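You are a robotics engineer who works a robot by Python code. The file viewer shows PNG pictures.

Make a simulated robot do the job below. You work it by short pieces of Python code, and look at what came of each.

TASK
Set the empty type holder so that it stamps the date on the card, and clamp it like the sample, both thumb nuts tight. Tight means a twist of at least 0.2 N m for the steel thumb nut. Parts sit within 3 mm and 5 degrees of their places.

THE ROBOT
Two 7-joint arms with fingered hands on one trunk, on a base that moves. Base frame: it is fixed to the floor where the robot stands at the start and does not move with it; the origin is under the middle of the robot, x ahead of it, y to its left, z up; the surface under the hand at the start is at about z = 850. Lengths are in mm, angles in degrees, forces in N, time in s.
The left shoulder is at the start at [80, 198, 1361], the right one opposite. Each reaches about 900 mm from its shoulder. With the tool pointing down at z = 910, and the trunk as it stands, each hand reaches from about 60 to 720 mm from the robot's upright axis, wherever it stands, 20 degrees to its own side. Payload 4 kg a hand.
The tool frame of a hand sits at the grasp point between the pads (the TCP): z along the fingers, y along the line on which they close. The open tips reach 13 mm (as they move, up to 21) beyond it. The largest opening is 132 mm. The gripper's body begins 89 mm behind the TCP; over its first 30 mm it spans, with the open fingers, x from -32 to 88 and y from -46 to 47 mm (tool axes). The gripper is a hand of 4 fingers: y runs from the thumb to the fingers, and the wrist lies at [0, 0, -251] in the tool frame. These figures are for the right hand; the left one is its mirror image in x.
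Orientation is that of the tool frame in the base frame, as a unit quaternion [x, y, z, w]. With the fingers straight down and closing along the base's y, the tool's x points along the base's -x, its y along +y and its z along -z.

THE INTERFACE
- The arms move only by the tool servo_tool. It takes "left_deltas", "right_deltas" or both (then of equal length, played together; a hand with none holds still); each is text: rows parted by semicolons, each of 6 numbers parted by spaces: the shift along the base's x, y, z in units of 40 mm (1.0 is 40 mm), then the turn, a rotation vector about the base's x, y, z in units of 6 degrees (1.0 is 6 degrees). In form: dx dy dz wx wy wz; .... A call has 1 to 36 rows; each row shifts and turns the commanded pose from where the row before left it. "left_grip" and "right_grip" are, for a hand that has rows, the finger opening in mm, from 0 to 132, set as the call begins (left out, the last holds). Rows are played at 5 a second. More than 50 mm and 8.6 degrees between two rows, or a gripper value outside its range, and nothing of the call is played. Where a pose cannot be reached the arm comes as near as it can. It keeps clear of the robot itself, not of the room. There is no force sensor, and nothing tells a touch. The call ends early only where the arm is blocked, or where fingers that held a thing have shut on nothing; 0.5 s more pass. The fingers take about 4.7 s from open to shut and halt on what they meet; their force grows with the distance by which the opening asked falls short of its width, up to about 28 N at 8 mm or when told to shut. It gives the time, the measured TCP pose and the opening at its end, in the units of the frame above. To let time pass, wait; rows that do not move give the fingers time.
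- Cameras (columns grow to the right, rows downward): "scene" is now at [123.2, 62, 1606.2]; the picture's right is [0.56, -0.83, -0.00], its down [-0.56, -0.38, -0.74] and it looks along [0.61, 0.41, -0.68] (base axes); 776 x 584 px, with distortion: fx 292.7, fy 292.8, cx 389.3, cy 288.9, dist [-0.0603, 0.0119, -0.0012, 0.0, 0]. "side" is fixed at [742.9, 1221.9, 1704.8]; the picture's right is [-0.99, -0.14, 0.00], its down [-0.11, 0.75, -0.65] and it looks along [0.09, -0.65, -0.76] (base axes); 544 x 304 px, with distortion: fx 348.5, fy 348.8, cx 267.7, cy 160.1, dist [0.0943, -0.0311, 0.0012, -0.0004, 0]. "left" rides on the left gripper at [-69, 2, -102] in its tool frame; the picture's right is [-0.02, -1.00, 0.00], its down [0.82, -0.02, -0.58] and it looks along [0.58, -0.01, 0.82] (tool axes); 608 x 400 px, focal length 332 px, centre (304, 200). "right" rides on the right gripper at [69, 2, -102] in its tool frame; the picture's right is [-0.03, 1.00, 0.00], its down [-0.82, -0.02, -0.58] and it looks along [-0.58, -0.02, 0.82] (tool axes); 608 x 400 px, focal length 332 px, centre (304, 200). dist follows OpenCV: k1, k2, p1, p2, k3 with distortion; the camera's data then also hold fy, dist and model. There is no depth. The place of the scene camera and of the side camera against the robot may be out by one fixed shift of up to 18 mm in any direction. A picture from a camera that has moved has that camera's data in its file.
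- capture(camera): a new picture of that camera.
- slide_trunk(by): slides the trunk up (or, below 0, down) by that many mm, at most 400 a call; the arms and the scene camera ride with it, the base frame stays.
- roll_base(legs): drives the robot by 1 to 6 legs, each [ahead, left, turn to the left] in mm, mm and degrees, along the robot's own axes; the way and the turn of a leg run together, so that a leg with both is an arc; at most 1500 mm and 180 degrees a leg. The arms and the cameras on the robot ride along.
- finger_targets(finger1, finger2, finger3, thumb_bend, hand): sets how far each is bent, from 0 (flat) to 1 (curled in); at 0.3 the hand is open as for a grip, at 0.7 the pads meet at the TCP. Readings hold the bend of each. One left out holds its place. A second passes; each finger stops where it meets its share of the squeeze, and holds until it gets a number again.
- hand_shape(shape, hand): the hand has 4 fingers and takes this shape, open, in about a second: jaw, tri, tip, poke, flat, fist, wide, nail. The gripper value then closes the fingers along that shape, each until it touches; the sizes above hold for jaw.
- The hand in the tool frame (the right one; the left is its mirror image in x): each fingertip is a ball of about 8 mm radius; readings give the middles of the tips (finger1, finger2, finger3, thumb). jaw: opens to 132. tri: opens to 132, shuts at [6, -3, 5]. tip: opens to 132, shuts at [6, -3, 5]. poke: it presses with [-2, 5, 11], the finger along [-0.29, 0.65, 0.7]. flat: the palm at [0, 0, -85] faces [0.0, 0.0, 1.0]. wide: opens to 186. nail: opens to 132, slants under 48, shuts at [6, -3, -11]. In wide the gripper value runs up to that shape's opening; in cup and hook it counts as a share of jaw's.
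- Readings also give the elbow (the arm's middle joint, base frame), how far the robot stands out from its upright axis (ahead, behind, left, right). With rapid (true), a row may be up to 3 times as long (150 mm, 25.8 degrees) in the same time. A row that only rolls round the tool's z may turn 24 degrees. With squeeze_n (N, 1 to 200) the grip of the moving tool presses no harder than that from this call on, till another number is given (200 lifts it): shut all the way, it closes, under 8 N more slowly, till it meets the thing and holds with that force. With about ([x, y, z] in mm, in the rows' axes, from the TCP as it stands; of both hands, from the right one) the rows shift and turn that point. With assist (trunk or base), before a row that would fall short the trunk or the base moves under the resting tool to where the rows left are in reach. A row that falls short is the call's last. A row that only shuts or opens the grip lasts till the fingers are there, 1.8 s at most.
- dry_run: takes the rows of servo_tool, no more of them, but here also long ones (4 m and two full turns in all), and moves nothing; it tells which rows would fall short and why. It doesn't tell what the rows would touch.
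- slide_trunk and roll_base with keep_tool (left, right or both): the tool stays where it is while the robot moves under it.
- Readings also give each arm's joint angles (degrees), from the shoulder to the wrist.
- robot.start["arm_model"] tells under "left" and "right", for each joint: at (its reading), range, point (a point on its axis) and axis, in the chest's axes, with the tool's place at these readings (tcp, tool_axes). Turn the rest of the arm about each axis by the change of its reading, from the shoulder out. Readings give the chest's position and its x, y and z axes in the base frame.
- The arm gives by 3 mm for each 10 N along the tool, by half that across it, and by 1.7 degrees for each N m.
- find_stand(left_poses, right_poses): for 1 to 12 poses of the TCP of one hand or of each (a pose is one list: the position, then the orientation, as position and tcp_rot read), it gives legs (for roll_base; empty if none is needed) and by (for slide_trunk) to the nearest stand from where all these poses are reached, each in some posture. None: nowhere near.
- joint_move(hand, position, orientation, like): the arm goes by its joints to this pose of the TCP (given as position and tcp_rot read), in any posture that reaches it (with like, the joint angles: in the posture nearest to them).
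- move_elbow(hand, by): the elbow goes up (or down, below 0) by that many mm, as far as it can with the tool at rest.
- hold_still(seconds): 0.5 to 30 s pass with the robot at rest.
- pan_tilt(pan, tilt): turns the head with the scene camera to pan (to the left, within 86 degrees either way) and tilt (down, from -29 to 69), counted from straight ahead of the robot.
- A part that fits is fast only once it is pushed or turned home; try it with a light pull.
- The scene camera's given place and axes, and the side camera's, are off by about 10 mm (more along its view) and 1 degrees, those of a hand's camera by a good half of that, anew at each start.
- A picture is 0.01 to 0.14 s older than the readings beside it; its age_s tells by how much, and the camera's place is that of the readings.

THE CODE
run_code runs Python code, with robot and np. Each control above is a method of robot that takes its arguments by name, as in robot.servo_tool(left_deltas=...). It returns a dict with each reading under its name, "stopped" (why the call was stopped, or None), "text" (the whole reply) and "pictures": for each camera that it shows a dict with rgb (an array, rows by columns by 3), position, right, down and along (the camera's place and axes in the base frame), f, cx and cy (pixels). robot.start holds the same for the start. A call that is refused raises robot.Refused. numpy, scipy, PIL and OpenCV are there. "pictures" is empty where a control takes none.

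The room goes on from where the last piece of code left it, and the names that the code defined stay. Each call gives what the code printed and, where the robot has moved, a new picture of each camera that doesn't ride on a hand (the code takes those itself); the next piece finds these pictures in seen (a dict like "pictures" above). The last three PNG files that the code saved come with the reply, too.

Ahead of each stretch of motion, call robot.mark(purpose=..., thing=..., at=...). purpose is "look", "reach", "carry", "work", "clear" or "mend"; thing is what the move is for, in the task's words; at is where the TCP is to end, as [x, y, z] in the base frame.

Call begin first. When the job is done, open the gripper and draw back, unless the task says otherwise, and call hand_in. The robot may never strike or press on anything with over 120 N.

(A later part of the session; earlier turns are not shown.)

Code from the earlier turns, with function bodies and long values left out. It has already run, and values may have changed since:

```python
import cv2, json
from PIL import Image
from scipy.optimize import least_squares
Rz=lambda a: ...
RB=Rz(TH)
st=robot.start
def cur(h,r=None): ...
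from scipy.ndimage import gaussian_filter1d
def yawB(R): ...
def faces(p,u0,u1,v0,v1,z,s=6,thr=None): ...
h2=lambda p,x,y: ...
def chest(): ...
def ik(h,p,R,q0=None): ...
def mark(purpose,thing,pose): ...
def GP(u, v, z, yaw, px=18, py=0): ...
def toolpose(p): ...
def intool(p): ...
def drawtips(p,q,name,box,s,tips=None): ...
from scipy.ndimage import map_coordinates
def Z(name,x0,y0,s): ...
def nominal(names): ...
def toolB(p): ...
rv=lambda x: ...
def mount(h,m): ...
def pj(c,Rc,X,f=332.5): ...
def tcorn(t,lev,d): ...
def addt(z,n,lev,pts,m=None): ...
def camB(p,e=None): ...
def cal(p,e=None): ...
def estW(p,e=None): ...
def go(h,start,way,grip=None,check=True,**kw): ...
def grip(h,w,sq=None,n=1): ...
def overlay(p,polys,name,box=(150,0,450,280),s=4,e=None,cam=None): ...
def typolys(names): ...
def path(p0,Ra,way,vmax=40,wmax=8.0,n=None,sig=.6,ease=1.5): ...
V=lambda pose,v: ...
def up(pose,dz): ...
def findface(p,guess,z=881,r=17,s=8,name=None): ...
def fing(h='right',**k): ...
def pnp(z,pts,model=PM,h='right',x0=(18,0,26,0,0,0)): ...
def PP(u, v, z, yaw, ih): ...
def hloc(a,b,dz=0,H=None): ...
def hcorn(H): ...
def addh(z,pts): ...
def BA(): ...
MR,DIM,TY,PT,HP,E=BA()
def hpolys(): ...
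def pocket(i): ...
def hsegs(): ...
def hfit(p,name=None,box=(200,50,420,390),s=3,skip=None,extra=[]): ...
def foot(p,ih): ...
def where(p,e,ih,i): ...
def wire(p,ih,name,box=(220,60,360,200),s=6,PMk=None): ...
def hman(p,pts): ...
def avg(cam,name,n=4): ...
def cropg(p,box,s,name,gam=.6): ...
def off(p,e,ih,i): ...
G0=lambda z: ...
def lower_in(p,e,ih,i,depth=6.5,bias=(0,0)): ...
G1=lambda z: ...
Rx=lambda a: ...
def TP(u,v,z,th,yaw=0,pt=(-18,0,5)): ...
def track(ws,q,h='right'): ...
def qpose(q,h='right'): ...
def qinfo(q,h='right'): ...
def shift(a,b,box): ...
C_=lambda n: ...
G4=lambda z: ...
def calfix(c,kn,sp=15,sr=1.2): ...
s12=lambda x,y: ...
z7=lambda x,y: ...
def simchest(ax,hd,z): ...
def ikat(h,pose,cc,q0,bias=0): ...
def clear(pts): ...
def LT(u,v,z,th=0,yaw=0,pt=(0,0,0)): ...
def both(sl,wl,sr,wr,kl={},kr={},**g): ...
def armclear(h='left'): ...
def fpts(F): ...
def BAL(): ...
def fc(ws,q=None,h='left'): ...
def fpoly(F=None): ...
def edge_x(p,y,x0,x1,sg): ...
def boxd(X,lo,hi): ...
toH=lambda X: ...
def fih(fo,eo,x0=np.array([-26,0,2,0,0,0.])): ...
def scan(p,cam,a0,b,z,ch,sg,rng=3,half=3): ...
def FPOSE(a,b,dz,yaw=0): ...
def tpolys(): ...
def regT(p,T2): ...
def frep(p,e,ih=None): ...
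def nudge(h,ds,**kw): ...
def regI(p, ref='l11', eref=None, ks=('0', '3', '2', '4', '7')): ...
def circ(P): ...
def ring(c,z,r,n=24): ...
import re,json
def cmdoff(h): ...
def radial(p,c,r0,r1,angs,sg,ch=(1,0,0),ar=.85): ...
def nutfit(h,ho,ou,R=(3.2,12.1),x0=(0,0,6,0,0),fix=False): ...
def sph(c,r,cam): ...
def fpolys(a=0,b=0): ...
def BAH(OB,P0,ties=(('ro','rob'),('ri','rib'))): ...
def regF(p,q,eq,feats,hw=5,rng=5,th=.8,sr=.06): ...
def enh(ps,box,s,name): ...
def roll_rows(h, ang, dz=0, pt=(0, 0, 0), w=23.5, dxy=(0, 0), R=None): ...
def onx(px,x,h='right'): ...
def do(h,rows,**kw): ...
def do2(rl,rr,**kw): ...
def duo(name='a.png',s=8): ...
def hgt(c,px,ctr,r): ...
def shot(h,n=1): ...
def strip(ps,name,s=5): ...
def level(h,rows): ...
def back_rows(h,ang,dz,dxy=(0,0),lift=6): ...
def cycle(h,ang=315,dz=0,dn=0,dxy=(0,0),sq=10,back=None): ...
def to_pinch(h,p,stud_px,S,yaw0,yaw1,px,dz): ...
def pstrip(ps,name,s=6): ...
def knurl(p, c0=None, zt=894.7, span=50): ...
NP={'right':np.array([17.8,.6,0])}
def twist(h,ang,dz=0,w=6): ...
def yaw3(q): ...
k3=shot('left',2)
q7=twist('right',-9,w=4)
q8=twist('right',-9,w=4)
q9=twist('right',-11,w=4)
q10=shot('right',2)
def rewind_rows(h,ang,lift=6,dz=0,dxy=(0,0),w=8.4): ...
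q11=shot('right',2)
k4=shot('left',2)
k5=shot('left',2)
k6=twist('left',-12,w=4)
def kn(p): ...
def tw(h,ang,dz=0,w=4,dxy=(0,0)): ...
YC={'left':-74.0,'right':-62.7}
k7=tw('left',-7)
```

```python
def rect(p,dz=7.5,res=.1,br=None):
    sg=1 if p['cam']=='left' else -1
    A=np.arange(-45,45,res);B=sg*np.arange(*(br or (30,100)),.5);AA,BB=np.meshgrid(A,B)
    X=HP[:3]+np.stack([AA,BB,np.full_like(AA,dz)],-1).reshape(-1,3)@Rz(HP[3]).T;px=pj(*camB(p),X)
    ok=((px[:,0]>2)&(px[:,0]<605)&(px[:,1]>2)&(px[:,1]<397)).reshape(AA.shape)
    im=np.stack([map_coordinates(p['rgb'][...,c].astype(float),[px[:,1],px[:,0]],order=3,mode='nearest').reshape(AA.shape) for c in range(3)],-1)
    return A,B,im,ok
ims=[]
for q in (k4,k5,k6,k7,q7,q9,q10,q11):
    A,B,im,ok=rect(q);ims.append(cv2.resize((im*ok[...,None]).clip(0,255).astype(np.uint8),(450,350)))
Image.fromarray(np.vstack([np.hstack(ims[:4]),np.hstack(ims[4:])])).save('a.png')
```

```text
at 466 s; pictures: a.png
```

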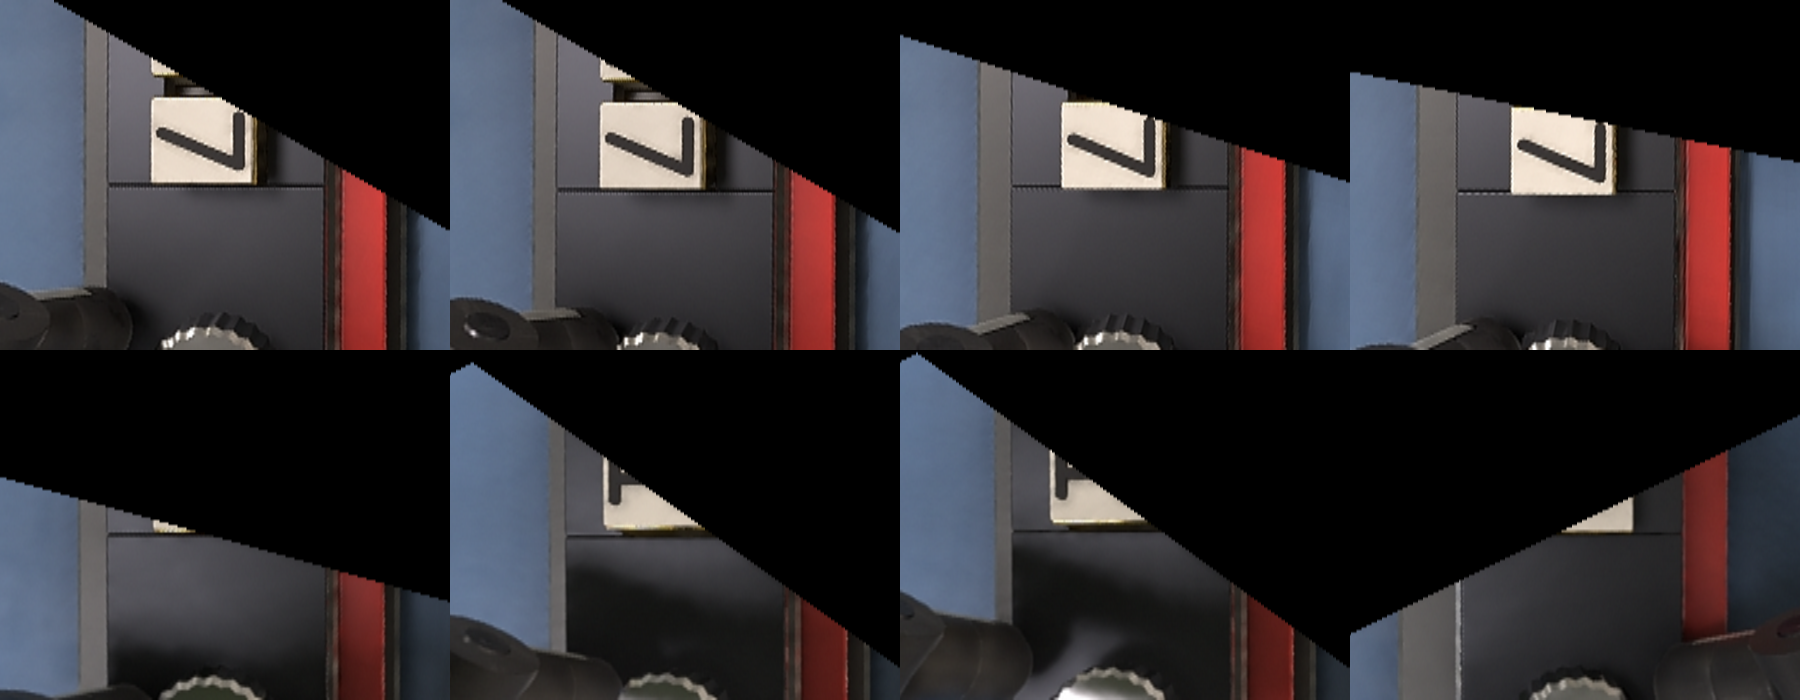

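```python
def trueyaw(p,v=True):
    A,B,im,ok=rect(p,br=(25,96));red=im[...,0]-im[...,1];bl=im[...,2]-im[...,0];g=im.mean(2);ca=toH(camB(p)[0])[0];out=[]
    def edge(ch,sg,a0,a1,bmax):
        G=sg*np.gradient(gaussian_filter1d(ch,3,axis=1),axis=1);m=(A>a0)&(A<a1);rows=(np.abs(B)<bmax)
        prof=(G*ok)[rows].sum(0)/np.maximum(ok[rows].sum(0),8);i0=np.where(m)[0][prof[m].argmax()]
        rows&=ok[:,i0-12]&ok[:,i0+12]
        if rows.sum()<25: return
        W=np.clip(G[rows][:,i0-8:i0+9],0,None)**2;a=(W*A[i0-8:i0+9]).sum(1)/W.sum(1);b=B[rows]
        s=least_squares(lambda x:a-x[0]-x[1]*(b-b.mean()),[a.mean(),0],loss='soft_l1',f_scale=.04);sd=max(s.fun.std(),.015)/b.std()/np.sqrt(len(b)/2)
        out.append((s.x[0],np.degrees(s.x[1]),np.degrees(sd)))
    edge(bl,-1,-40,-23,80);edge(g,-1,-23.5,-20.5,84);edge(red,1,20,27,86);edge(red,-1,28,36,86)
    o=np.array(out);w=1/np.hypot(o[:,2],.03);M=np.c_[np.ones(len(o)),(o[:,0]-ca)/115]
    x=np.linalg.lstsq(np.vstack([M*w[:,None],[0,1/.2]]),np.r_[o[:,1]*w,0],rcond=None)[0];y=yawB(RB@toolB(p)[1])
    if v: print('read %.2f true %.2f pitch %.2f'%(y,y+x[0],x[1]),np.round(o,2).tolist())
    return y+x[0]
for n in ['k0','k1','k2','k3','k4','k5','k6','k7']+['q%d'%i for i in range(12)]:
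    print(n,end=' ')
    try: trueyaw(globals()[n])
    except Exception as e: print(e)
```

```text
k0 code193:8: RuntimeWarning: invalid value encountered in divide
  W=np.clip(G[rows][:,i0-8:i0+9],0,None)**2;a=(W*A[i0-8:i0+9]).sum(1)/W.sum(1);b=B[rows]
Initial guess is outside of provided bounds
k1 Initial guess is outside of provided bounds
k2 Initial guess is outside of provided bounds
k3 Initial guess is outside of provided bounds
k4 read -62.01 true -62.27 pitch -0.37 [[-28.31, -0.11, 0.02], [-23.83, 0.02, 0.05], [23.51, -0.51, 0.1], [32.1, -0.28, 0.08]]
k5 Initial guess is outside of provided bounds
k6 read -74.02 true -74.10 pitch -0.03 [[-29.6, -0.1, 0.02], [-23.05, 0.03, 0.06], [23.41, -0.46, 0.1], [31.9, -0.03, 0.04]]
k7 read -80.76 true -80.85 pitch 0.02 [[-31.85, -0.09, 0.03], [-20.8, 0.25, 0.32], [22.43, -0.43, 0.11], [30.91, -0.03, 0.04]]
q0 read -24.70 true -24.75 pitch 0.05 [[-22.79, -0.16, 0.2], [21.91, 0.01, 0.13], [28.72, -0.0, 0.12]]
q1 Initial guess is outside of provided bounds
q2 read -62.10 true -61.99 pitch 0.04 [[21.31, 0.07, 0.05], [30.01, 0.14, 0.02]]
q3 read -72.80 true -72.71 pitch -0.04 [[21.84, 0.2, 0.1], [30.73, 0.04, 0.04]]
q4 read -95.59 true -95.82 pitch 0.07 [[-30.88, -0.26, 0.08], [-23.61, -0.32, 0.25], [23.1, -0.25, 0.32], [31.84, -0.09, 0.18]]
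q5 read -95.84 true -95.57 pitch 0.69 [[-29.88, -0.24, 0.09], [-23.01, -0.46, 0.24], [23.68, 1.12, 0.14], [32.37, 0.37, 0.08]]
q6 read -95.75 true -95.63 pitch 0.35 [[-29.27, -0.15, 0.09], [-22.4, -0.34, 0.25], [23.65, 1.09, 0.21], [32.84, 0.18, 0.07]]
q7 read -104.13 true -104.29 pitch -0.02 [[-29.46, -0.1, 0.06], [-23.93, -0.63, 0.2]]
q8 read -113.34 true -113.65 pitch -0.05 [[-27.76, -0.17, 0.05], [-23.47, -0.94, 0.13]]
q9 read -124.14 true -124.49 pitch -0.08 [[-25.28, -0.16, 0.03], [-22.14, -0.84, 0.08]]
q10 read -124.70 true -125.06 pitch -0.11 [[-26.15, -0.18, 0.02], [-22.85, -0.86, 0.07]]
q11 read -62.61 true -62.50 pitch 0.04 [[21.6, 0.07, 0.05], [30.36, 0.15, 0.04]]
at 466 s; pictures: none, as the robot has not moved
```

```python
def off(q):
    t,R=toolB(q);c=hloc(-1,105,0)[:2] if q['cam']=='left' else hloc(-.5,-105.7,0)[:2]
    import io,contextlib
    s=io.StringIO()
    with contextlib.redirect_stdout(s): knurl(q,c0=c,span=38)
    ab=[float(x) for x in re.search(r'\[(.*?)\]',s.getvalue()).group(1).split()];d=R.T@(hloc(*ab,17.3)-t)
    print('nut in tool',np.round(d,2).tolist());return d
for k in (k4,k5,k6,k7): off(k)
k8=tw('left',-7,dxy=(0.5,1.5));off(k8)
pstrip([k6,k7,k8],'s.png',4)
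```

```text
nut in tool [-18.35, 0.17, 5.21]
nut in tool [-17.54, 0.71, 3.97]
nut in tool [-15.56, 1.01, 3.27]
nut in tool [-14.22, 0.76, 4.19]
left B [155.1 683.1 898.8] yaw -87.7 z-axis [-0.006, -0.005, -1.0] w 16.0 q [0.5, -41.0, 81.7, 63.7, 48.6, -131.9, 64.0] t 466.9 stop None
[ -2.2 118.9  20.9] [[-17.6, 17.4, 3.9], [17.6, 5.5, 3.0], [17.8, -4.8, 3.3], [-20.1, -16.3, 4.5]]
commanded - measured [-0.7  4.9 -2.6]
centre [ -0.9 104.6] amp 0.22 phase 1.8 rms 0.10 yaw -87.68
yaw [-87.71, -87.66, -87.82] mean -87.73
lag 0.27
nut in tool [-14.37, 0.55, 3.64]
at 467 s; pictures: scene, side, s.png
```

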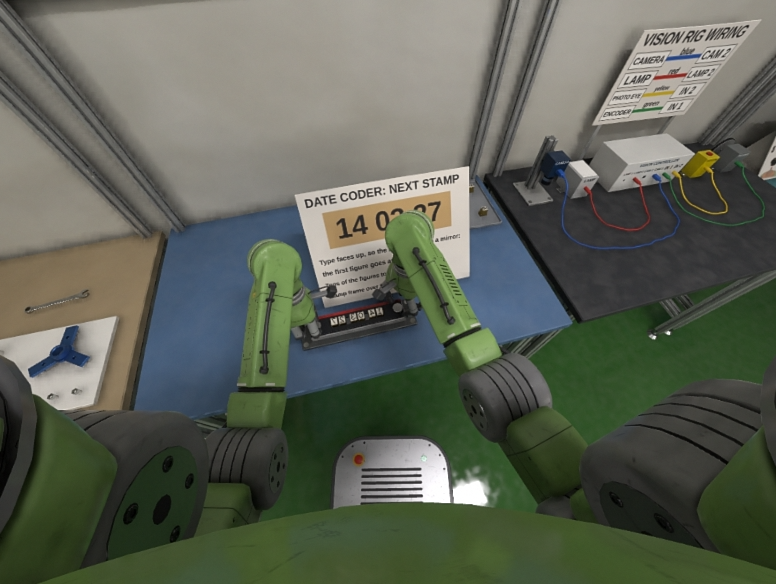

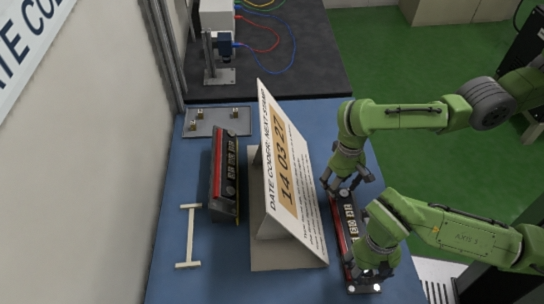

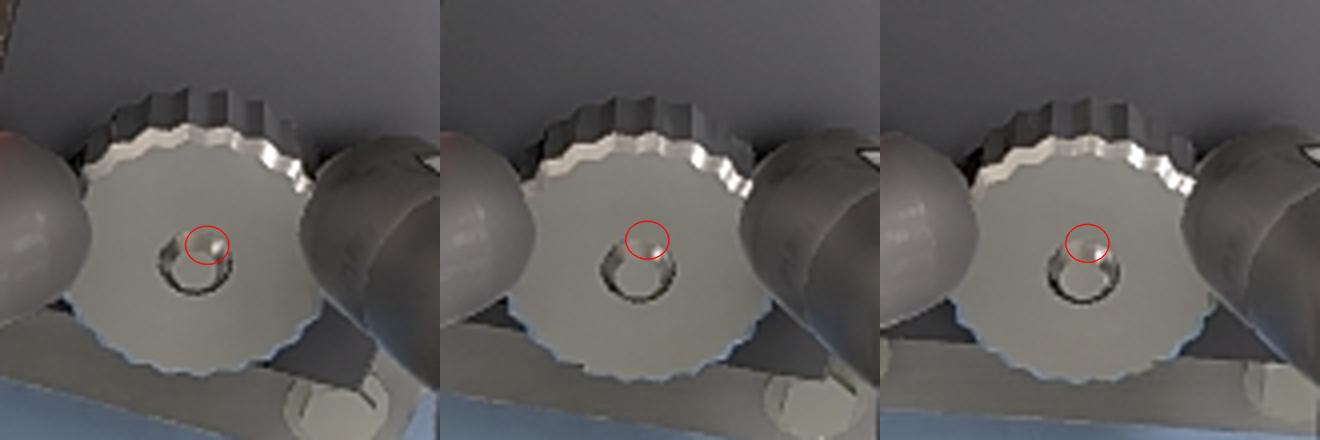

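```python
def tipview(q,s=6):
    h=q['cam'];t,R=toolB(q);cam=camB(q);F=np.array(q['st'][h+'_fingertips']);c=pj(*cam,t+R@[0,0,5])[0].astype(int);box=(c[0]-80,c[1]-70,c[0]+80,c[1]+60);P=[]
    for f in F:
        X=t+R@f;d=X-cam[0];d/=np.linalg.norm(d);e1=np.cross(d,[0,0,1]);e1/=np.linalg.norm(e1);e2=np.cross(d,e1);an=np.linspace(0,2*np.pi,40)
        P.append((X+8*(np.outer(np.cos(an),e1)+np.outer(np.sin(an),e2)),(0,255,0)))
    p=dict(q);p['rgb']=(255*(q['rgb']/255.)**.6).astype(np.uint8);overlay(p,P,'tmp.jpg',box,s);return np.array(Image.open('tmp.jpg'))
Image.fromarray(np.vstack([np.hstack([tipview(k4,5),tipview(k5,5)]),np.hstack([tipview(q11,5),tipview(q7,5)])])).save('a.png')
for n in ['q%d'%i for i in range(12)]+['k%d'%i for i in range(9)]:
    q=globals()[n];h=q['cam'];print(n,q['st'][h+'_shape'],q['st']['clock'],'dz %.1f'%toH(toolB(q)[0])[2],q['st'][h+'_fingertips'],end=' ');yaw3(q);print('    ',end='');kn(q);print('    ',end='');off(q)
```

```text
q0 tip 426.4 dz 23.0 [[17.5, 24.6, 5.3], [-17.3, 25.1, 6.1], [-18.3, -25.8, 5.4], [17.7, -25.0, 4.9]] yaw [-24.64, -24.77, -24.75] mean -24.72
    centre [   0.6 -105.7] amp 0.22 phase 10.1 rms 0.12 yaw -24.70
    nut in tool [15.49, -0.16, 5.78]
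q1 tip 429.0 dz 22.7 [[18.0, 18.7, 5.0], [-19.1, 3.7, 3.7], [-17.6, -5.3, 2.8], [18.0, -17.0, 4.0]] yaw [-24.76, -24.79, -24.94] mean -24.83
    centre [   0.3 -106.5] amp 0.22 phase 12.3 rms 0.16 yaw -24.77
    nut in tool [17.34, 0.5, 5.54]
q2 tip 430.8 dz 22.8 [[17.9, 16.1, 4.2], [-19.1, 3.7, 3.7], [-17.6, -5.3, 2.8], [18.0, -17.0, 4.0]] yaw [-62.11, -62.08, -62.15] mean -62.11
    centre [  -0.6 -105.5] amp 0.22 phase 9.7 rms 0.11 yaw -62.10
    nut in tool [17.73, 0.31, 5.44]
q3 tip 431.8 dz 22.6 [[17.9, 16.1, 4.2], [-19.1, 3.7, 3.7], [-17.6, -5.3, 2.8], [18.0, -17.0, 4.0]] yaw [-72.82, -72.77, -72.8] mean -72.80
    centre [  -0.2 -105.8] amp 0.24 phase 14.5 rms 0.11 yaw -72.80
    nut in tool [17.71, 0.69, 5.26]
q4 tip 433.2 dz 28.1 [[17.8, 11.7, 3.2], [-19.1, 3.7, 3.7], [-17.6, -5.3, 2.8], [18.0, -12.2, 2.2]] yaw [-95.6, -95.59, -95.68] mean -95.62
    centre [  -1.8 -106. ] amp 0.19 phase 1.6 rms 0.69 yaw -95.59
    nut in tool [17.24, -2.36, 10.85]
q5 tip 445.7 dz 23.7 [[18.1, 24.9, 5.0], [-17.4, 24.1, 5.1], [-17.3, -23.8, 5.1], [18.9, -25.2, 4.5]] yaw [-95.93, -95.76, -95.87] mean -95.85
    centre [  -0.8 -105. ] amp 0.24 phase 15.0 rms 0.10 yaw -95.84
    nut in tool [17.66, -1.19, 6.44]
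q6 tip 449.4 dz 21.5 [[18.2, 16.4, 3.6], [-16.6, 2.8, 3.9], [-18.6, -6.1, 4.4], [18.3, -17.1, 4.3]] yaw [-95.85, -95.66, -95.72] mean -95.74
    centre [  -0.4 -105.7] amp 0.20 phase 14.9 rms 0.10 yaw -95.75
    nut in tool [18.22, -0.76, 4.28]
q7 tip 450.6 dz 21.5 [[18.2, 16.4, 3.6], [-16.6, 2.8, 3.9], [-18.6, -6.1, 4.4], [16.7, -16.7, 3.9]] yaw [-104.12, -104.15, -104.15] mean -104.14
    centre [  -1.6 -105.3] amp 0.20 phase 10.6 rms 0.10 yaw -104.13
    nut in tool [18.03, -0.56, 4.28]
q8 tip 451.9 dz 21.3 [[18.2, 16.4, 3.6], [-16.6, 2.8, 3.9], [-18.6, -6.1, 4.4], [16.7, -16.7, 3.9]] yaw [-113.37, -113.3, -113.26] mean -113.31
    centre [  -1.  -106.8] amp 0.20 phase 2.7 rms 0.09 yaw -113.34
    nut in tool [17.87, -0.2, 4.0]
q9 tip 453.2 dz 21.3 [[18.2, 16.4, 3.6], [-16.6, 2.8, 3.9], [-18.6, -6.1, 4.4], [17.3, -18.6, 3.8]] yaw [-124.11, -124.17, -124.21] mean -124.16
    centre [   0.3 -105.8] amp 0.16 phase 9.7 rms 0.10 yaw -124.14
    nut in tool [18.62, -0.37, 4.04]
q10 tip 456.3 dz 22.0 [[18.0, 27.5, 5.1], [-17.6, 25.3, 4.3], [-17.8, -25.2, 5.6], [18.4, -26.7, 4.9]] yaw [-124.74, -124.66, -124.78] mean -124.73
    centre [  -0.5 -104.5] amp 0.26 phase 10.3 rms 0.08 yaw -124.70
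    nut in tool [18.96, 0.32, 4.67]
q11 tip 458.9 dz 23.0 [[18.0, 25.4, 5.0], [-17.7, 26.2, 4.8], [-17.8, -25.2, 5.6], [18.4, -26.7, 4.9]] yaw [-62.72, -62.49, -62.6] mean -62.60
    centre [  -0.3 -105.9] amp 0.20 phase 9.4 rms 0.10 yaw -62.61
    nut in tool [17.62, 0.81, 5.84]
k0 jaw 440.5 dz 23.6 [[-18.5, 24.5, 5.2], [18.7, 25.7, 4.7], [17.9, -24.5, 4.8], [-18.9, -25.0, 4.6]] yaw [-24.88, -24.86, -24.91] mean -24.89
    centre [ -0.3 105.6] amp 0.23 phase 12.8 rms 0.07 yaw -24.87
    nut in tool [-18.19, 0.03, 6.25]
k1 jaw 443.1 dz 22.3 [[-18.6, 18.0, 4.2], [17.8, 5.6, 3.8], [18.6, -4.6, 5.2], [-18.7, -15.6, 3.4]] yaw [-24.88, -24.87, -24.93] mean -24.90
    centre [ -1.  105.4] amp 0.26 phase 12.1 rms 0.12 yaw -24.88
    nut in tool [-18.15, 0.93, 4.93]
k2 jaw 444.4 dz 27.4 [[-17.5, 14.9, 1.9], [17.8, 5.6, 3.8], [18.6, -4.6, 5.2], [-18.7, -11.2, 2.1]] yaw [-36.0, -35.97, -36.04] mean -36.01
    centre [ -2.  104.5] amp 0.25 phase 6.4 rms 0.17 yaw -35.99
    nut in tool [-16.25, -0.19, 10.16]
k3 jaw 445.7 dz 22.1 [[-17.6, 25.4, 5.4], [18.1, 24.3, 5.3], [18.1, -24.4, 5.1], [-18.0, -25.8, 4.7]] yaw [-36.0, -36.01, -36.05] mean -36.02
    centre [ -0.8 103.9] amp 0.22 phase 4.7 rms 0.10 yaw -36.01
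    nut in tool [-17.83, -0.21, 4.73]
k4 jaw 460.8 dz 22.5 [[-17.6, 25.4, 5.4], [18.1, 24.3, 5.3], [18.1, -24.4, 5.1], [-18.2, -24.8, 4.5]] yaw [-62.0, -62.01, -62.02] mean -62.01
    centre [ -1.4 104.5] amp 0.24 phase 4.8 rms 0.14 yaw -62.01
    nut in tool [-18.35, 0.17, 5.21]
k5 jaw 463.4 dz 21.2 [[-17.8, 18.3, 4.3], [17.6, 5.5, 3.0], [17.8, -4.8, 3.3], [-18.7, -15.8, 4.3]] yaw [-61.85, -61.86, -61.97] mean -61.89
    centre [ -1.8 105.7] amp 0.20 phase 4.9 rms 0.11 yaw -61.85
    nut in tool [-17.54, 0.71, 3.97]
k6 jaw 464.7 dz 20.4 [[-17.8, 18.3, 4.3], [17.6, 5.5, 3.0], [17.8, -4.8, 3.3], [-18.7, -15.8, 4.3]] yaw [-74.0, -74.04, -74.12] mean -74.05
    centre [ -0.6 104.9] amp 0.25 phase 4.7 rms 0.08 yaw -74.02
    nut in tool [-15.56, 1.01, 3.27]
k7 jaw 465.8 dz 21.4 [[-17.8, 18.3, 4.3], [17.6, 5.5, 3.0], [17.8, -4.8, 3.3], [-20.1, -16.3, 4.5]] yaw [-80.81, -80.71, -80.82] mean -80.78
    centre [ -1.4 106.1] amp 0.20 phase 4.7 rms 0.13 yaw -80.76
    nut in tool [-14.22, 0.76, 4.19]
k8 jaw 466.9 dz 20.9 [[-17.6, 17.4, 3.9], [17.6, 5.5, 3.0], [17.8, -4.8, 3.3], [-20.1, -16.3, 4.5]] yaw [-87.71, -87.66, -87.82] mean -87.73
    centre [ -0.9 104.6] amp 0.22 phase 1.8 rms 0.10 yaw -87.68
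    nut in tool [-14.37, 0.55, 3.64]
at 467 s; pictures: a.png
```

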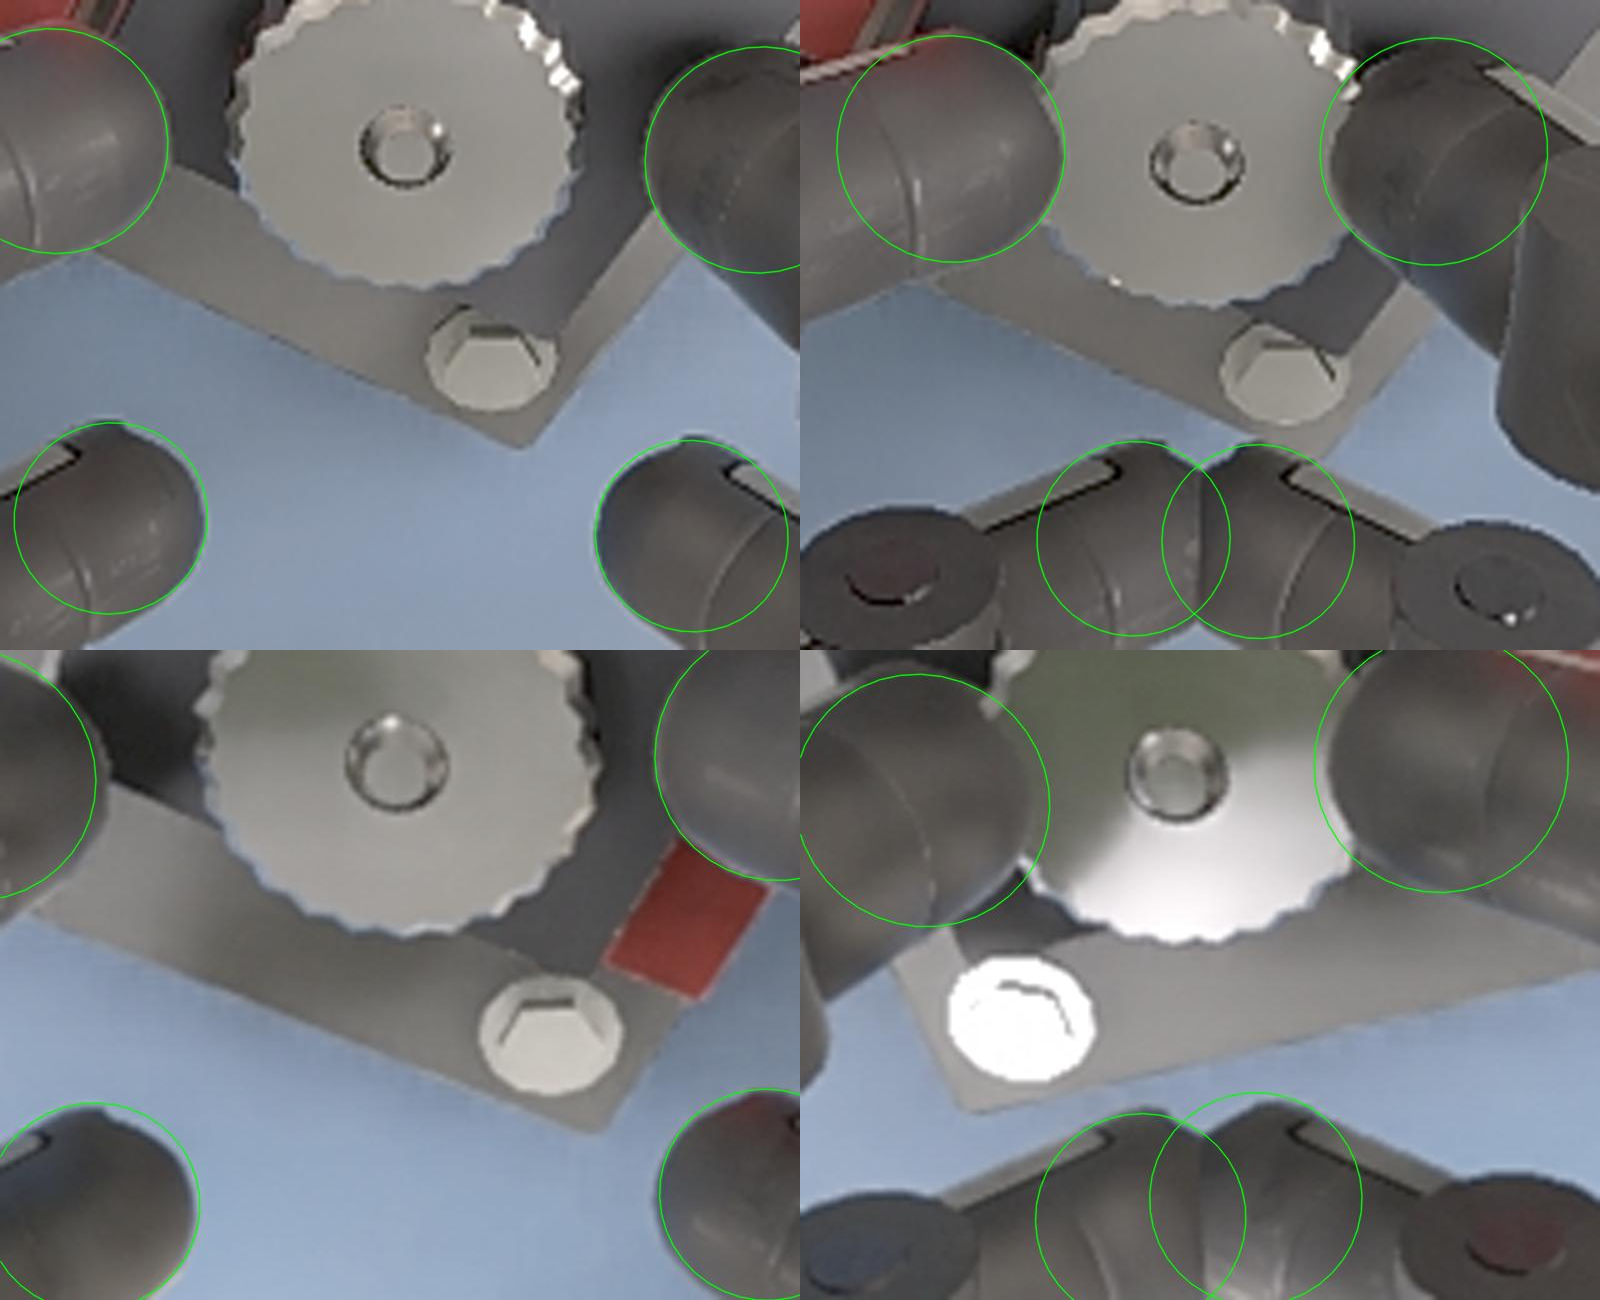

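```python
k9=tw('left',-9);off(k9)
pstrip([k7,k8,k9],'s.png',4)
```

```text
left B [157.4 679.7 898.8] yaw -97.1 z-axis [0.003, -0.008, -1.0] w 15.4 q [0.3, -40.2, 80.2, 65.0, 48.9, -132.0, 55.1] t 468.2 stop None
[  0.3 116.   20.7] [[-18.4, 16.2, 2.4], [17.6, 5.5, 3.0], [17.8, -4.8, 3.3], [-19.5, -15.0, 4.4]]
commanded - measured [ 0.2  8.7 -2.8]
centre [ -0.9 105.1] amp 0.23 phase 14.9 rms 0.12 yaw -97.17
yaw [-97.14, -97.2, -97.06] mean -97.13
lag -0.13
nut in tool [-10.89, 0.05, 3.46]
at 468 s; pictures: scene, side, s.png
```

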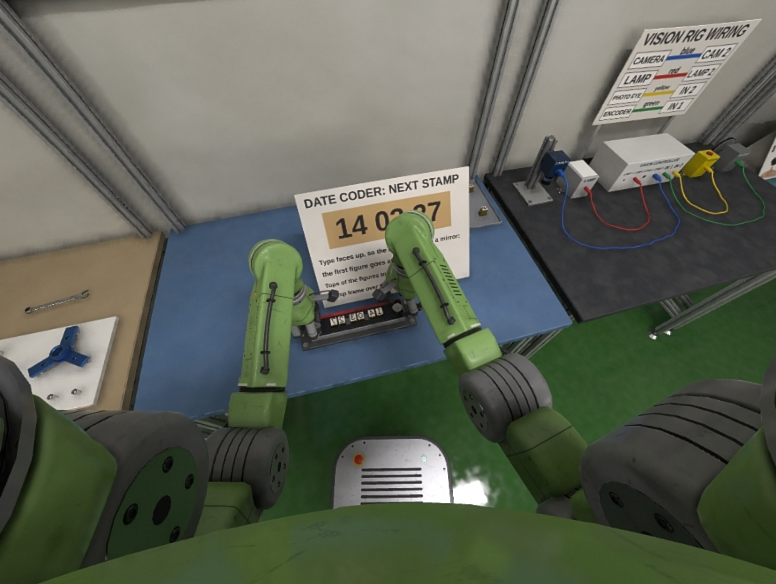

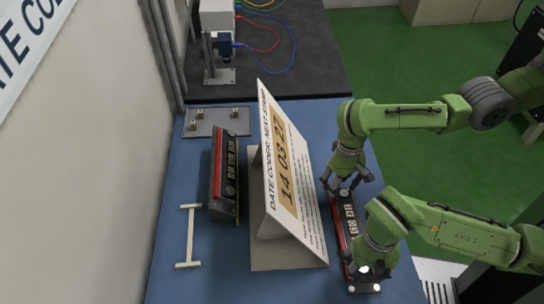

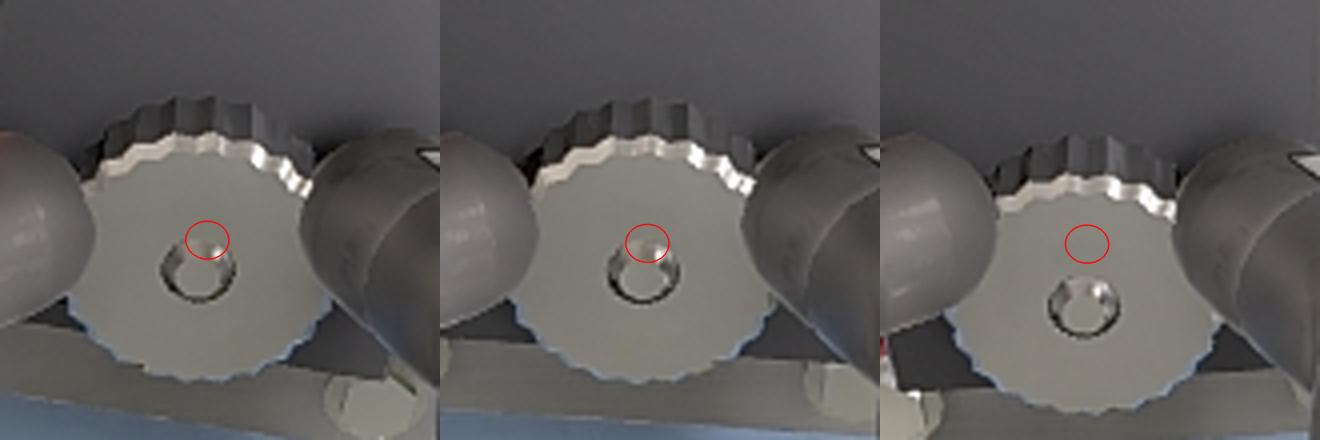

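```python
for k in (k4,k5,k6,k7,k8,k9):
    s=k['st'];print(s['robot x, y, heading'],s['chest position'],np.degrees(s['chest axes'][0][1]).round(2),s['chest axes'][2],s['right_position'],s['right_joint angles'])
nudge('left',[(0,-.7,1.4),(0,-.7,1.4)],left_grip=35)
grip('left',35)
k10=shot('left',2);kn(k10);off(k10);yaw3(k10);cmdoff('left');print(toH(toolB(k10)[0]))
s=st;print(s['robot x, y, heading'],s['chest position'],np.degrees(s['chest axes'][0][1]).round(2),s['chest axes'][2],s['right_position'],s['right_joint angles'])
q12=shot('right',2);kn(q12);off(q12);yaw3(q12);cmdoff('right')
Image.fromarray(np.vstack([k10['rgb'],q12['rgb']]).astype(np.uint8)).resize((912,1200),Image.LANCZOS).save('a.png')
```

```text
[153.7, 671.9, -1.0] [156.9, 670.6, 1339.5] -1.14 [0.0013, 0.0002, 1.0] [628.4, 625.0, 900.0] [-22.1, -16.3, 78.1, 38.8, 44.3, -125.0, 24.8]
[153.7, 671.9, -1.0] [154.7, 671.1, 1338.9] -1.14 [0.0002, 0.0, 1.0] [627.8, 624.6, 900.2] [-22.1, -16.2, 78.0, 38.7, 44.3, -125.0, 24.7]
[153.8, 671.8, -1.1] [156.8, 670.2, 1339.7] -1.15 [0.0009, -0.0003, 1.0] [628.2, 624.8, 899.9] [-22.1, -16.2, 78.0, 38.7, 44.3, -125.0, 24.7]
[153.7, 671.8, -1.0] [155.9, 668.5, 1340.6] -1.15 [0.0007, -0.0009, 1.0] [628.0, 624.5, 900.1] [-22.1, -16.2, 78.0, 38.7, 44.4, -125.0, 24.7]
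[153.7, 671.8, -1.1] [154.9, 667.8, 1339.3] -1.15 [0.0006, -0.0016, 1.0] [628.1, 624.3, 899.9] [-22.1, -16.2, 78.0, 38.7, 44.4, -125.0, 24.7]
[153.7, 671.8, -1.1] [156.5, 666.0, 1339.3] -1.16 [0.0013, -0.0024, 1.0] [628.6, 623.3, 899.3] [-22.1, -16.3, 78.1, 38.8, 44.3, -125.0, 24.7]
left B [157.1 686.9 898.2] yaw -97.1 z-axis [0.003, -0.0, -1.0] w 25.2 q [0.5, -40.4, 80.4, 65.2, 48.6, -132.5, 55.0] t 469.1 stop None
w 35.6 [[-17.9, 25.6, 4.9], [18.4, 26.2, 5.7], [17.7, -26.6, 5.1], [-18.8, -25.6, 4.9]] t 469.9 None
centre [ -0.9 105.1] amp 0.19 phase 1.3 rms 0.12 yaw -97.22
nut in tool [-17.26, 1.01, 4.2]
yaw [-97.23, -97.21, -97.19] mean -97.21
commanded - measured [ 1.1 -0.1  0.4]
[  0.  122.4  21.5]
[153.7, 671.9, -1.0] [156.3, 670.3, 1341.4] -1.15 [0.0011, 0.0003, 1.0] [628.5, 623.8, 899.8] [-22.1, -16.3, 78.1, 38.8, 44.3, -125.0, 24.7]
centre [  -0.1 -105.8] amp 0.22 phase 9.5 rms 0.09 yaw -62.59
nut in tool [17.52, 1.39, 5.22]
yaw [-62.62, -62.56, -62.63] mean -62.60
commanded - measured [ 1.4  0.6 -0.6]
at 470 s; pictures: scene, side, a.png
```

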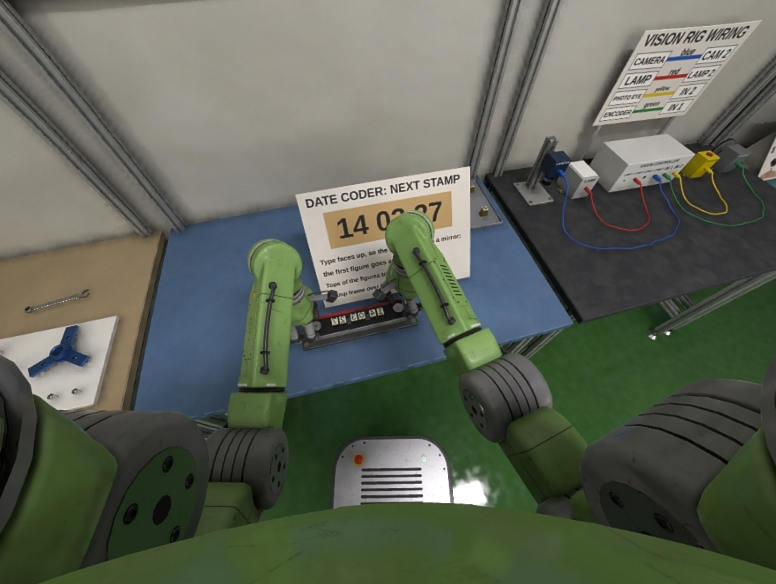

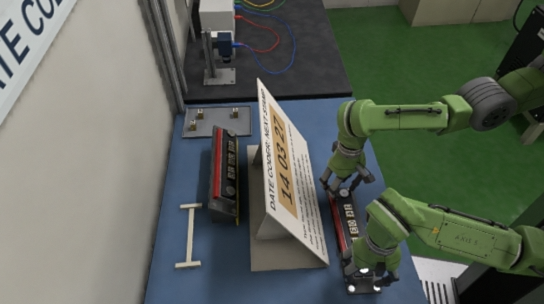

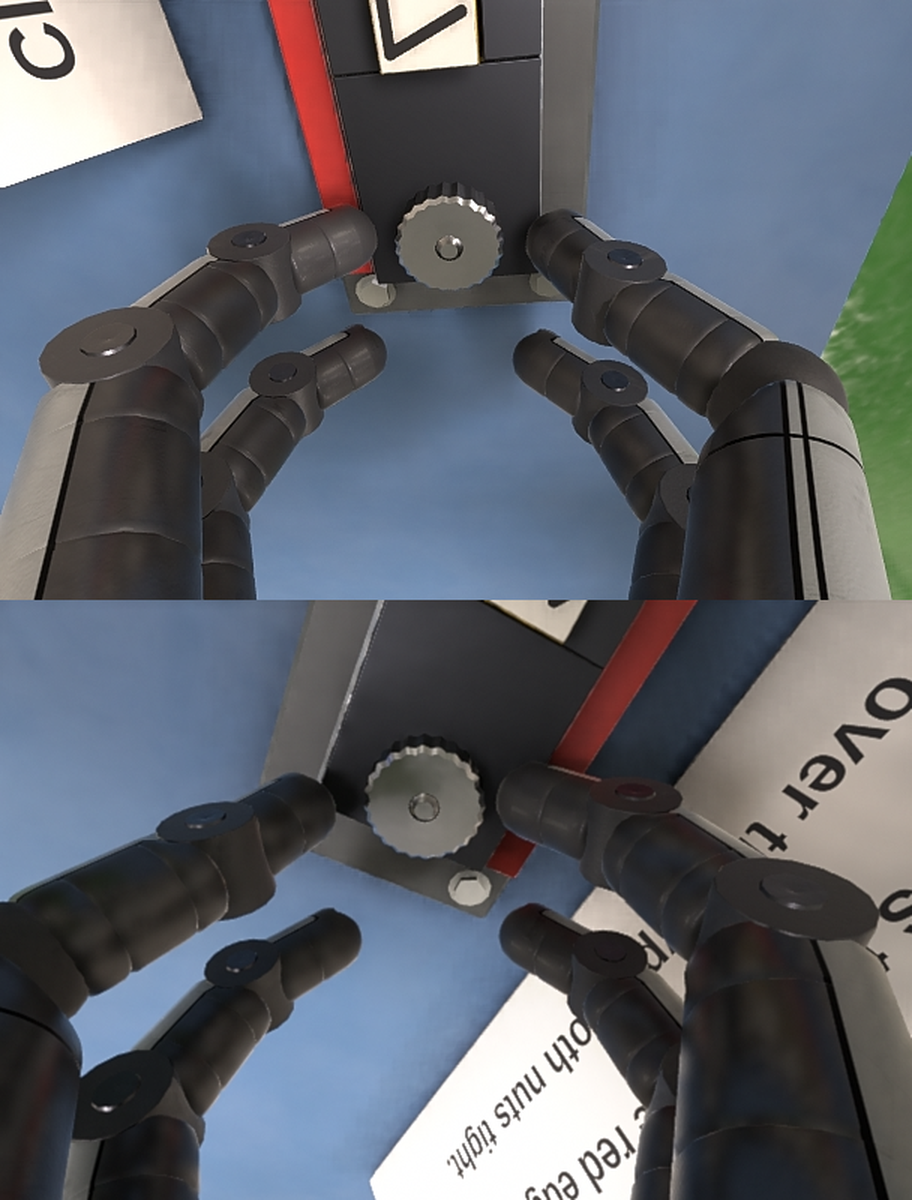

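```python
mark('work','right thumb nut',cur('right'))
YC['right']=-62.6
grip('right',0,200)
do('right',[[0,0,-1.8/40,0,0,0]]*2)
q13=shot('right',2);kn(q13);off(q13);yaw3(q13);cmdoff('right');print(st['chest axes'][2])
q14=tw('right',-10);off(q14);print(st['chest axes'][2])
pstrip([q12,q13,q14],'s.png',4)
```

```text
w 15.3 [[18.2, 17.6, 3.4], [-17.8, 5.7, 4.3], [-18.7, -3.0, 4.2], [17.9, -16.4, 4.0]] t 472.4 None
right B [160.2 443.  899. ] yaw -62.7 z-axis [0.002, 0.009, -1.0] w 15.2 q [-22.1, -16.2, 77.8, 38.8, 44.1, -124.6, 24.6] t 473.0 stop None
centre [  -0.1 -106. ] amp 0.24 phase 9.7 rms 0.10 yaw -62.73
nut in tool [16.16, 0.64, 4.46]
yaw [-62.72, -62.73, -62.76] mean -62.74
commanded - measured [ 0.4 -1.5 -3. ]
[0.0004, 0.0009, 1.0]
right B [157.  441.3 898. ] yaw -72.8 z-axis [-0.002, 0.01, -1.0] w 15.2 q [-22.0, -17.2, 79.7, 37.3, 43.8, -124.0, 34.1] t 474.3 stop None
[   4.6 -122.1   20.8] [[18.2, 17.6, 3.4], [-17.8, 5.7, 4.3], [-18.7, -3.0, 4.2], [17.7, -16.5, 4.1]]
commanded - measured [ 0.7 -0.9 -2. ]
centre [  -0.  -105.3] amp 0.24 phase 9.0 rms 0.12 yaw -72.76
yaw [-72.82, -72.69, -72.72] mean -72.74
lag -0.14
nut in tool [17.34, 0.75, 3.68]
[0.0008, 0.0007, 1.0]
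at 474 s; pictures: scene, side, s.png
```

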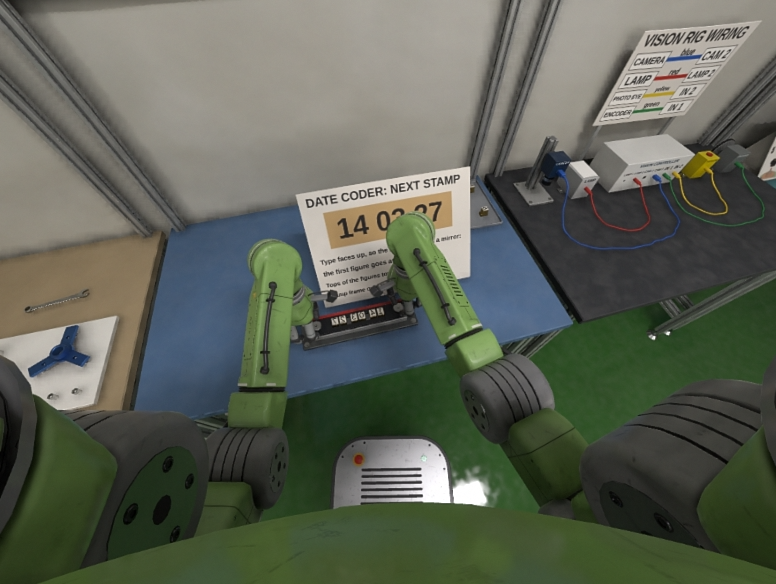

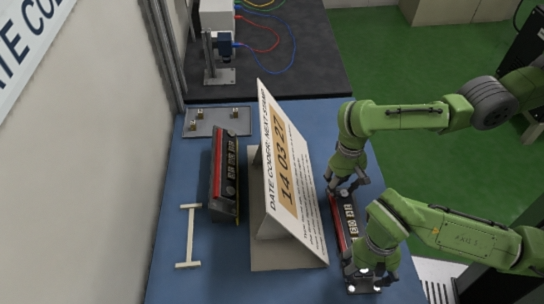

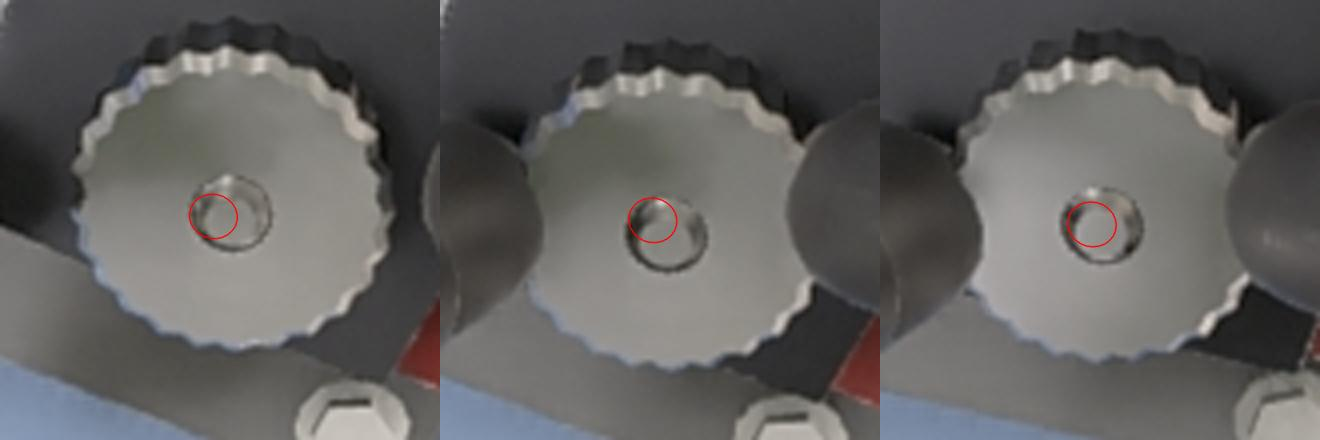

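```python
q15=tw('right',-9);off(q15);print(st['chest axes'][2])
d=off(q15)
if abs(d[0]-18)<3 and d[2]<6.5:
    q16=tw('right',-9);off(q16);print(st['chest axes'][2])
else: q16=q15
pstrip([q14,q15,q16],'s.png',4)
```

```text
right B [155.  439.8 898.4] yaw -81.6 z-axis [-0.002, 0.009, -1.0] w 15.2 q [-21.8, -18.3, 81.3, 36.2, 43.4, -123.1, 42.1] t 475.5 stop None
[   1.8 -123.1   20.7] [[18.2, 17.6, 3.4], [-17.8, 5.7, 4.3], [-18.7, -3.0, 4.2], [17.2, -16.7, 3.9]]
commanded - measured [-0.   0.  -2.4]
centre [  -0.2 -105.1] amp 0.22 phase 8.5 rms 0.09 yaw -81.53
yaw [-81.63, -81.43, -81.44] mean -81.50
lag 0.10
nut in tool [18.08, 0.94, 3.59]
[0.0007, 0.0004, 1.0]
nut in tool [18.08, 0.94, 3.59]
right B [152.6 439.4 898.3] yaw -90.0 z-axis [0.002, 0.007, -1.0] w 15.2 q [-22.0, -19.8, 83.1, 35.5, 42.6, -122.3, 50.3] t 476.8 stop None
[  -0.8 -124.4   20.8] [[18.2, 17.6, 3.4], [-17.8, 5.7, 4.3], [-18.7, -3.0, 4.2], [17.3, -17.3, 3.3]]
commanded - measured [-0.3  0.5 -2.5]
centre [  -0.5 -106.1] amp 0.27 phase 8.1 rms 0.17 yaw -89.98
yaw [-90.0, -89.96, -89.97] mean -89.98
lag 0.62
nut in tool [18.26, 0.55, 3.67]
[0.001, 0.0003, 1.0]
at 477 s; pictures: scene, side, s.png
```

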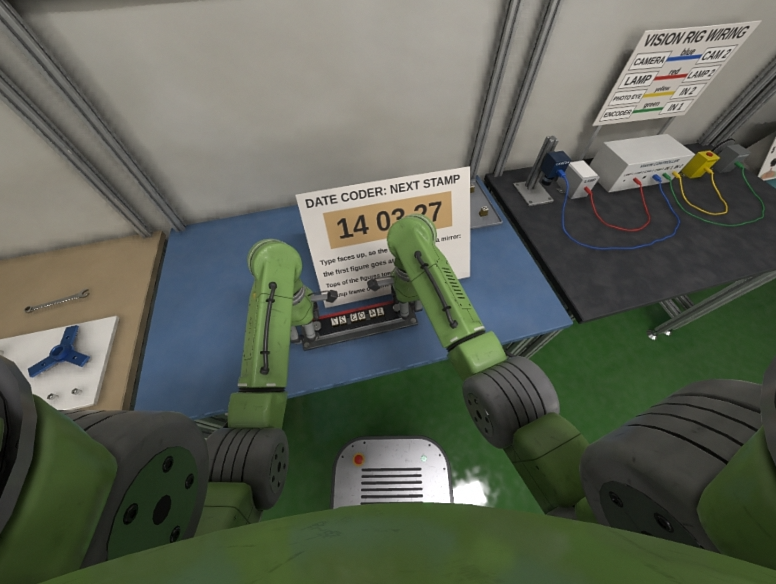

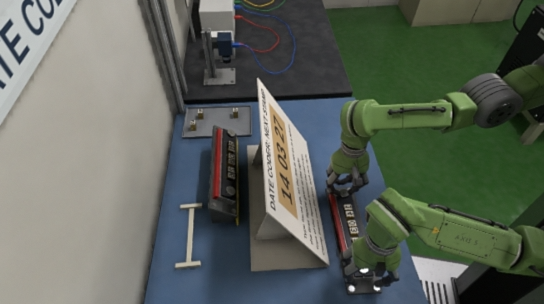

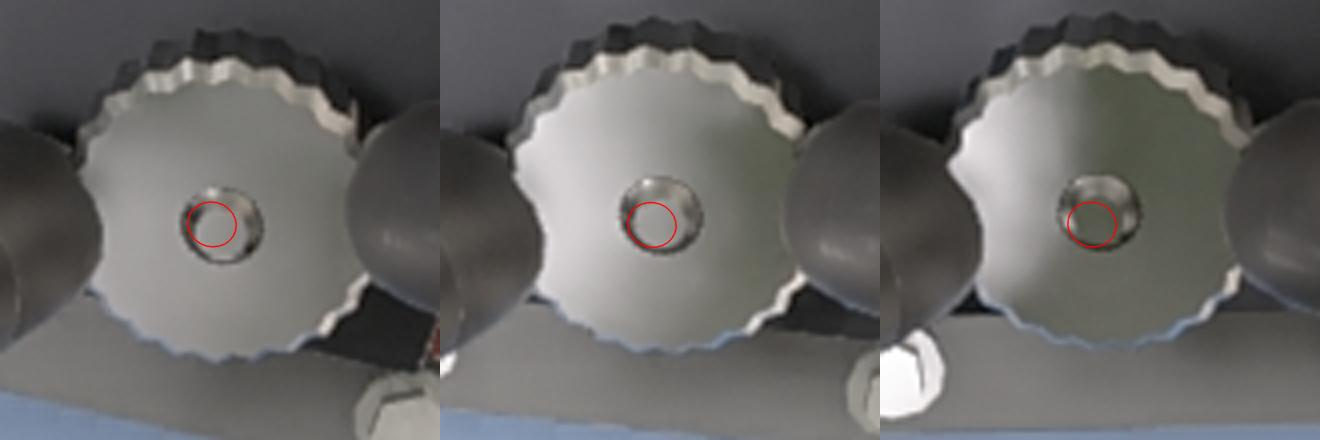

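```python
q17=tw('right',-8);off(q17);print(st['chest axes'][2])
pstrip([q15,q16,q17],'s.png',4)
```

```text
right B [150.1 440.  897.3] yaw -98.0 z-axis [0.003, 0.009, -1.0] w 15.3 q [-22.0, -20.9, 84.7, 34.7, 42.2, -121.5, 57.8] t 477.9 stop None
[  -3.3 -124.3   20.4] [[18.2, 17.6, 3.4], [-17.8, 5.7, 4.3], [-18.7, -3.0, 4.2], [17.3, -17.3, 3.3]]
commanded - measured [-0.   0.2 -1.5]
centre [  -0.9 -105.5] amp 0.21 phase 5.6 rms 0.39 yaw -97.99
yaw [-98.04, -97.94, -97.93] mean -97.97
lag 0.63
nut in tool [18.96, -0.06, 3.29]
[0.001, 0.0, 1.0]
at 478 s; pictures: scene, side, s.png
```

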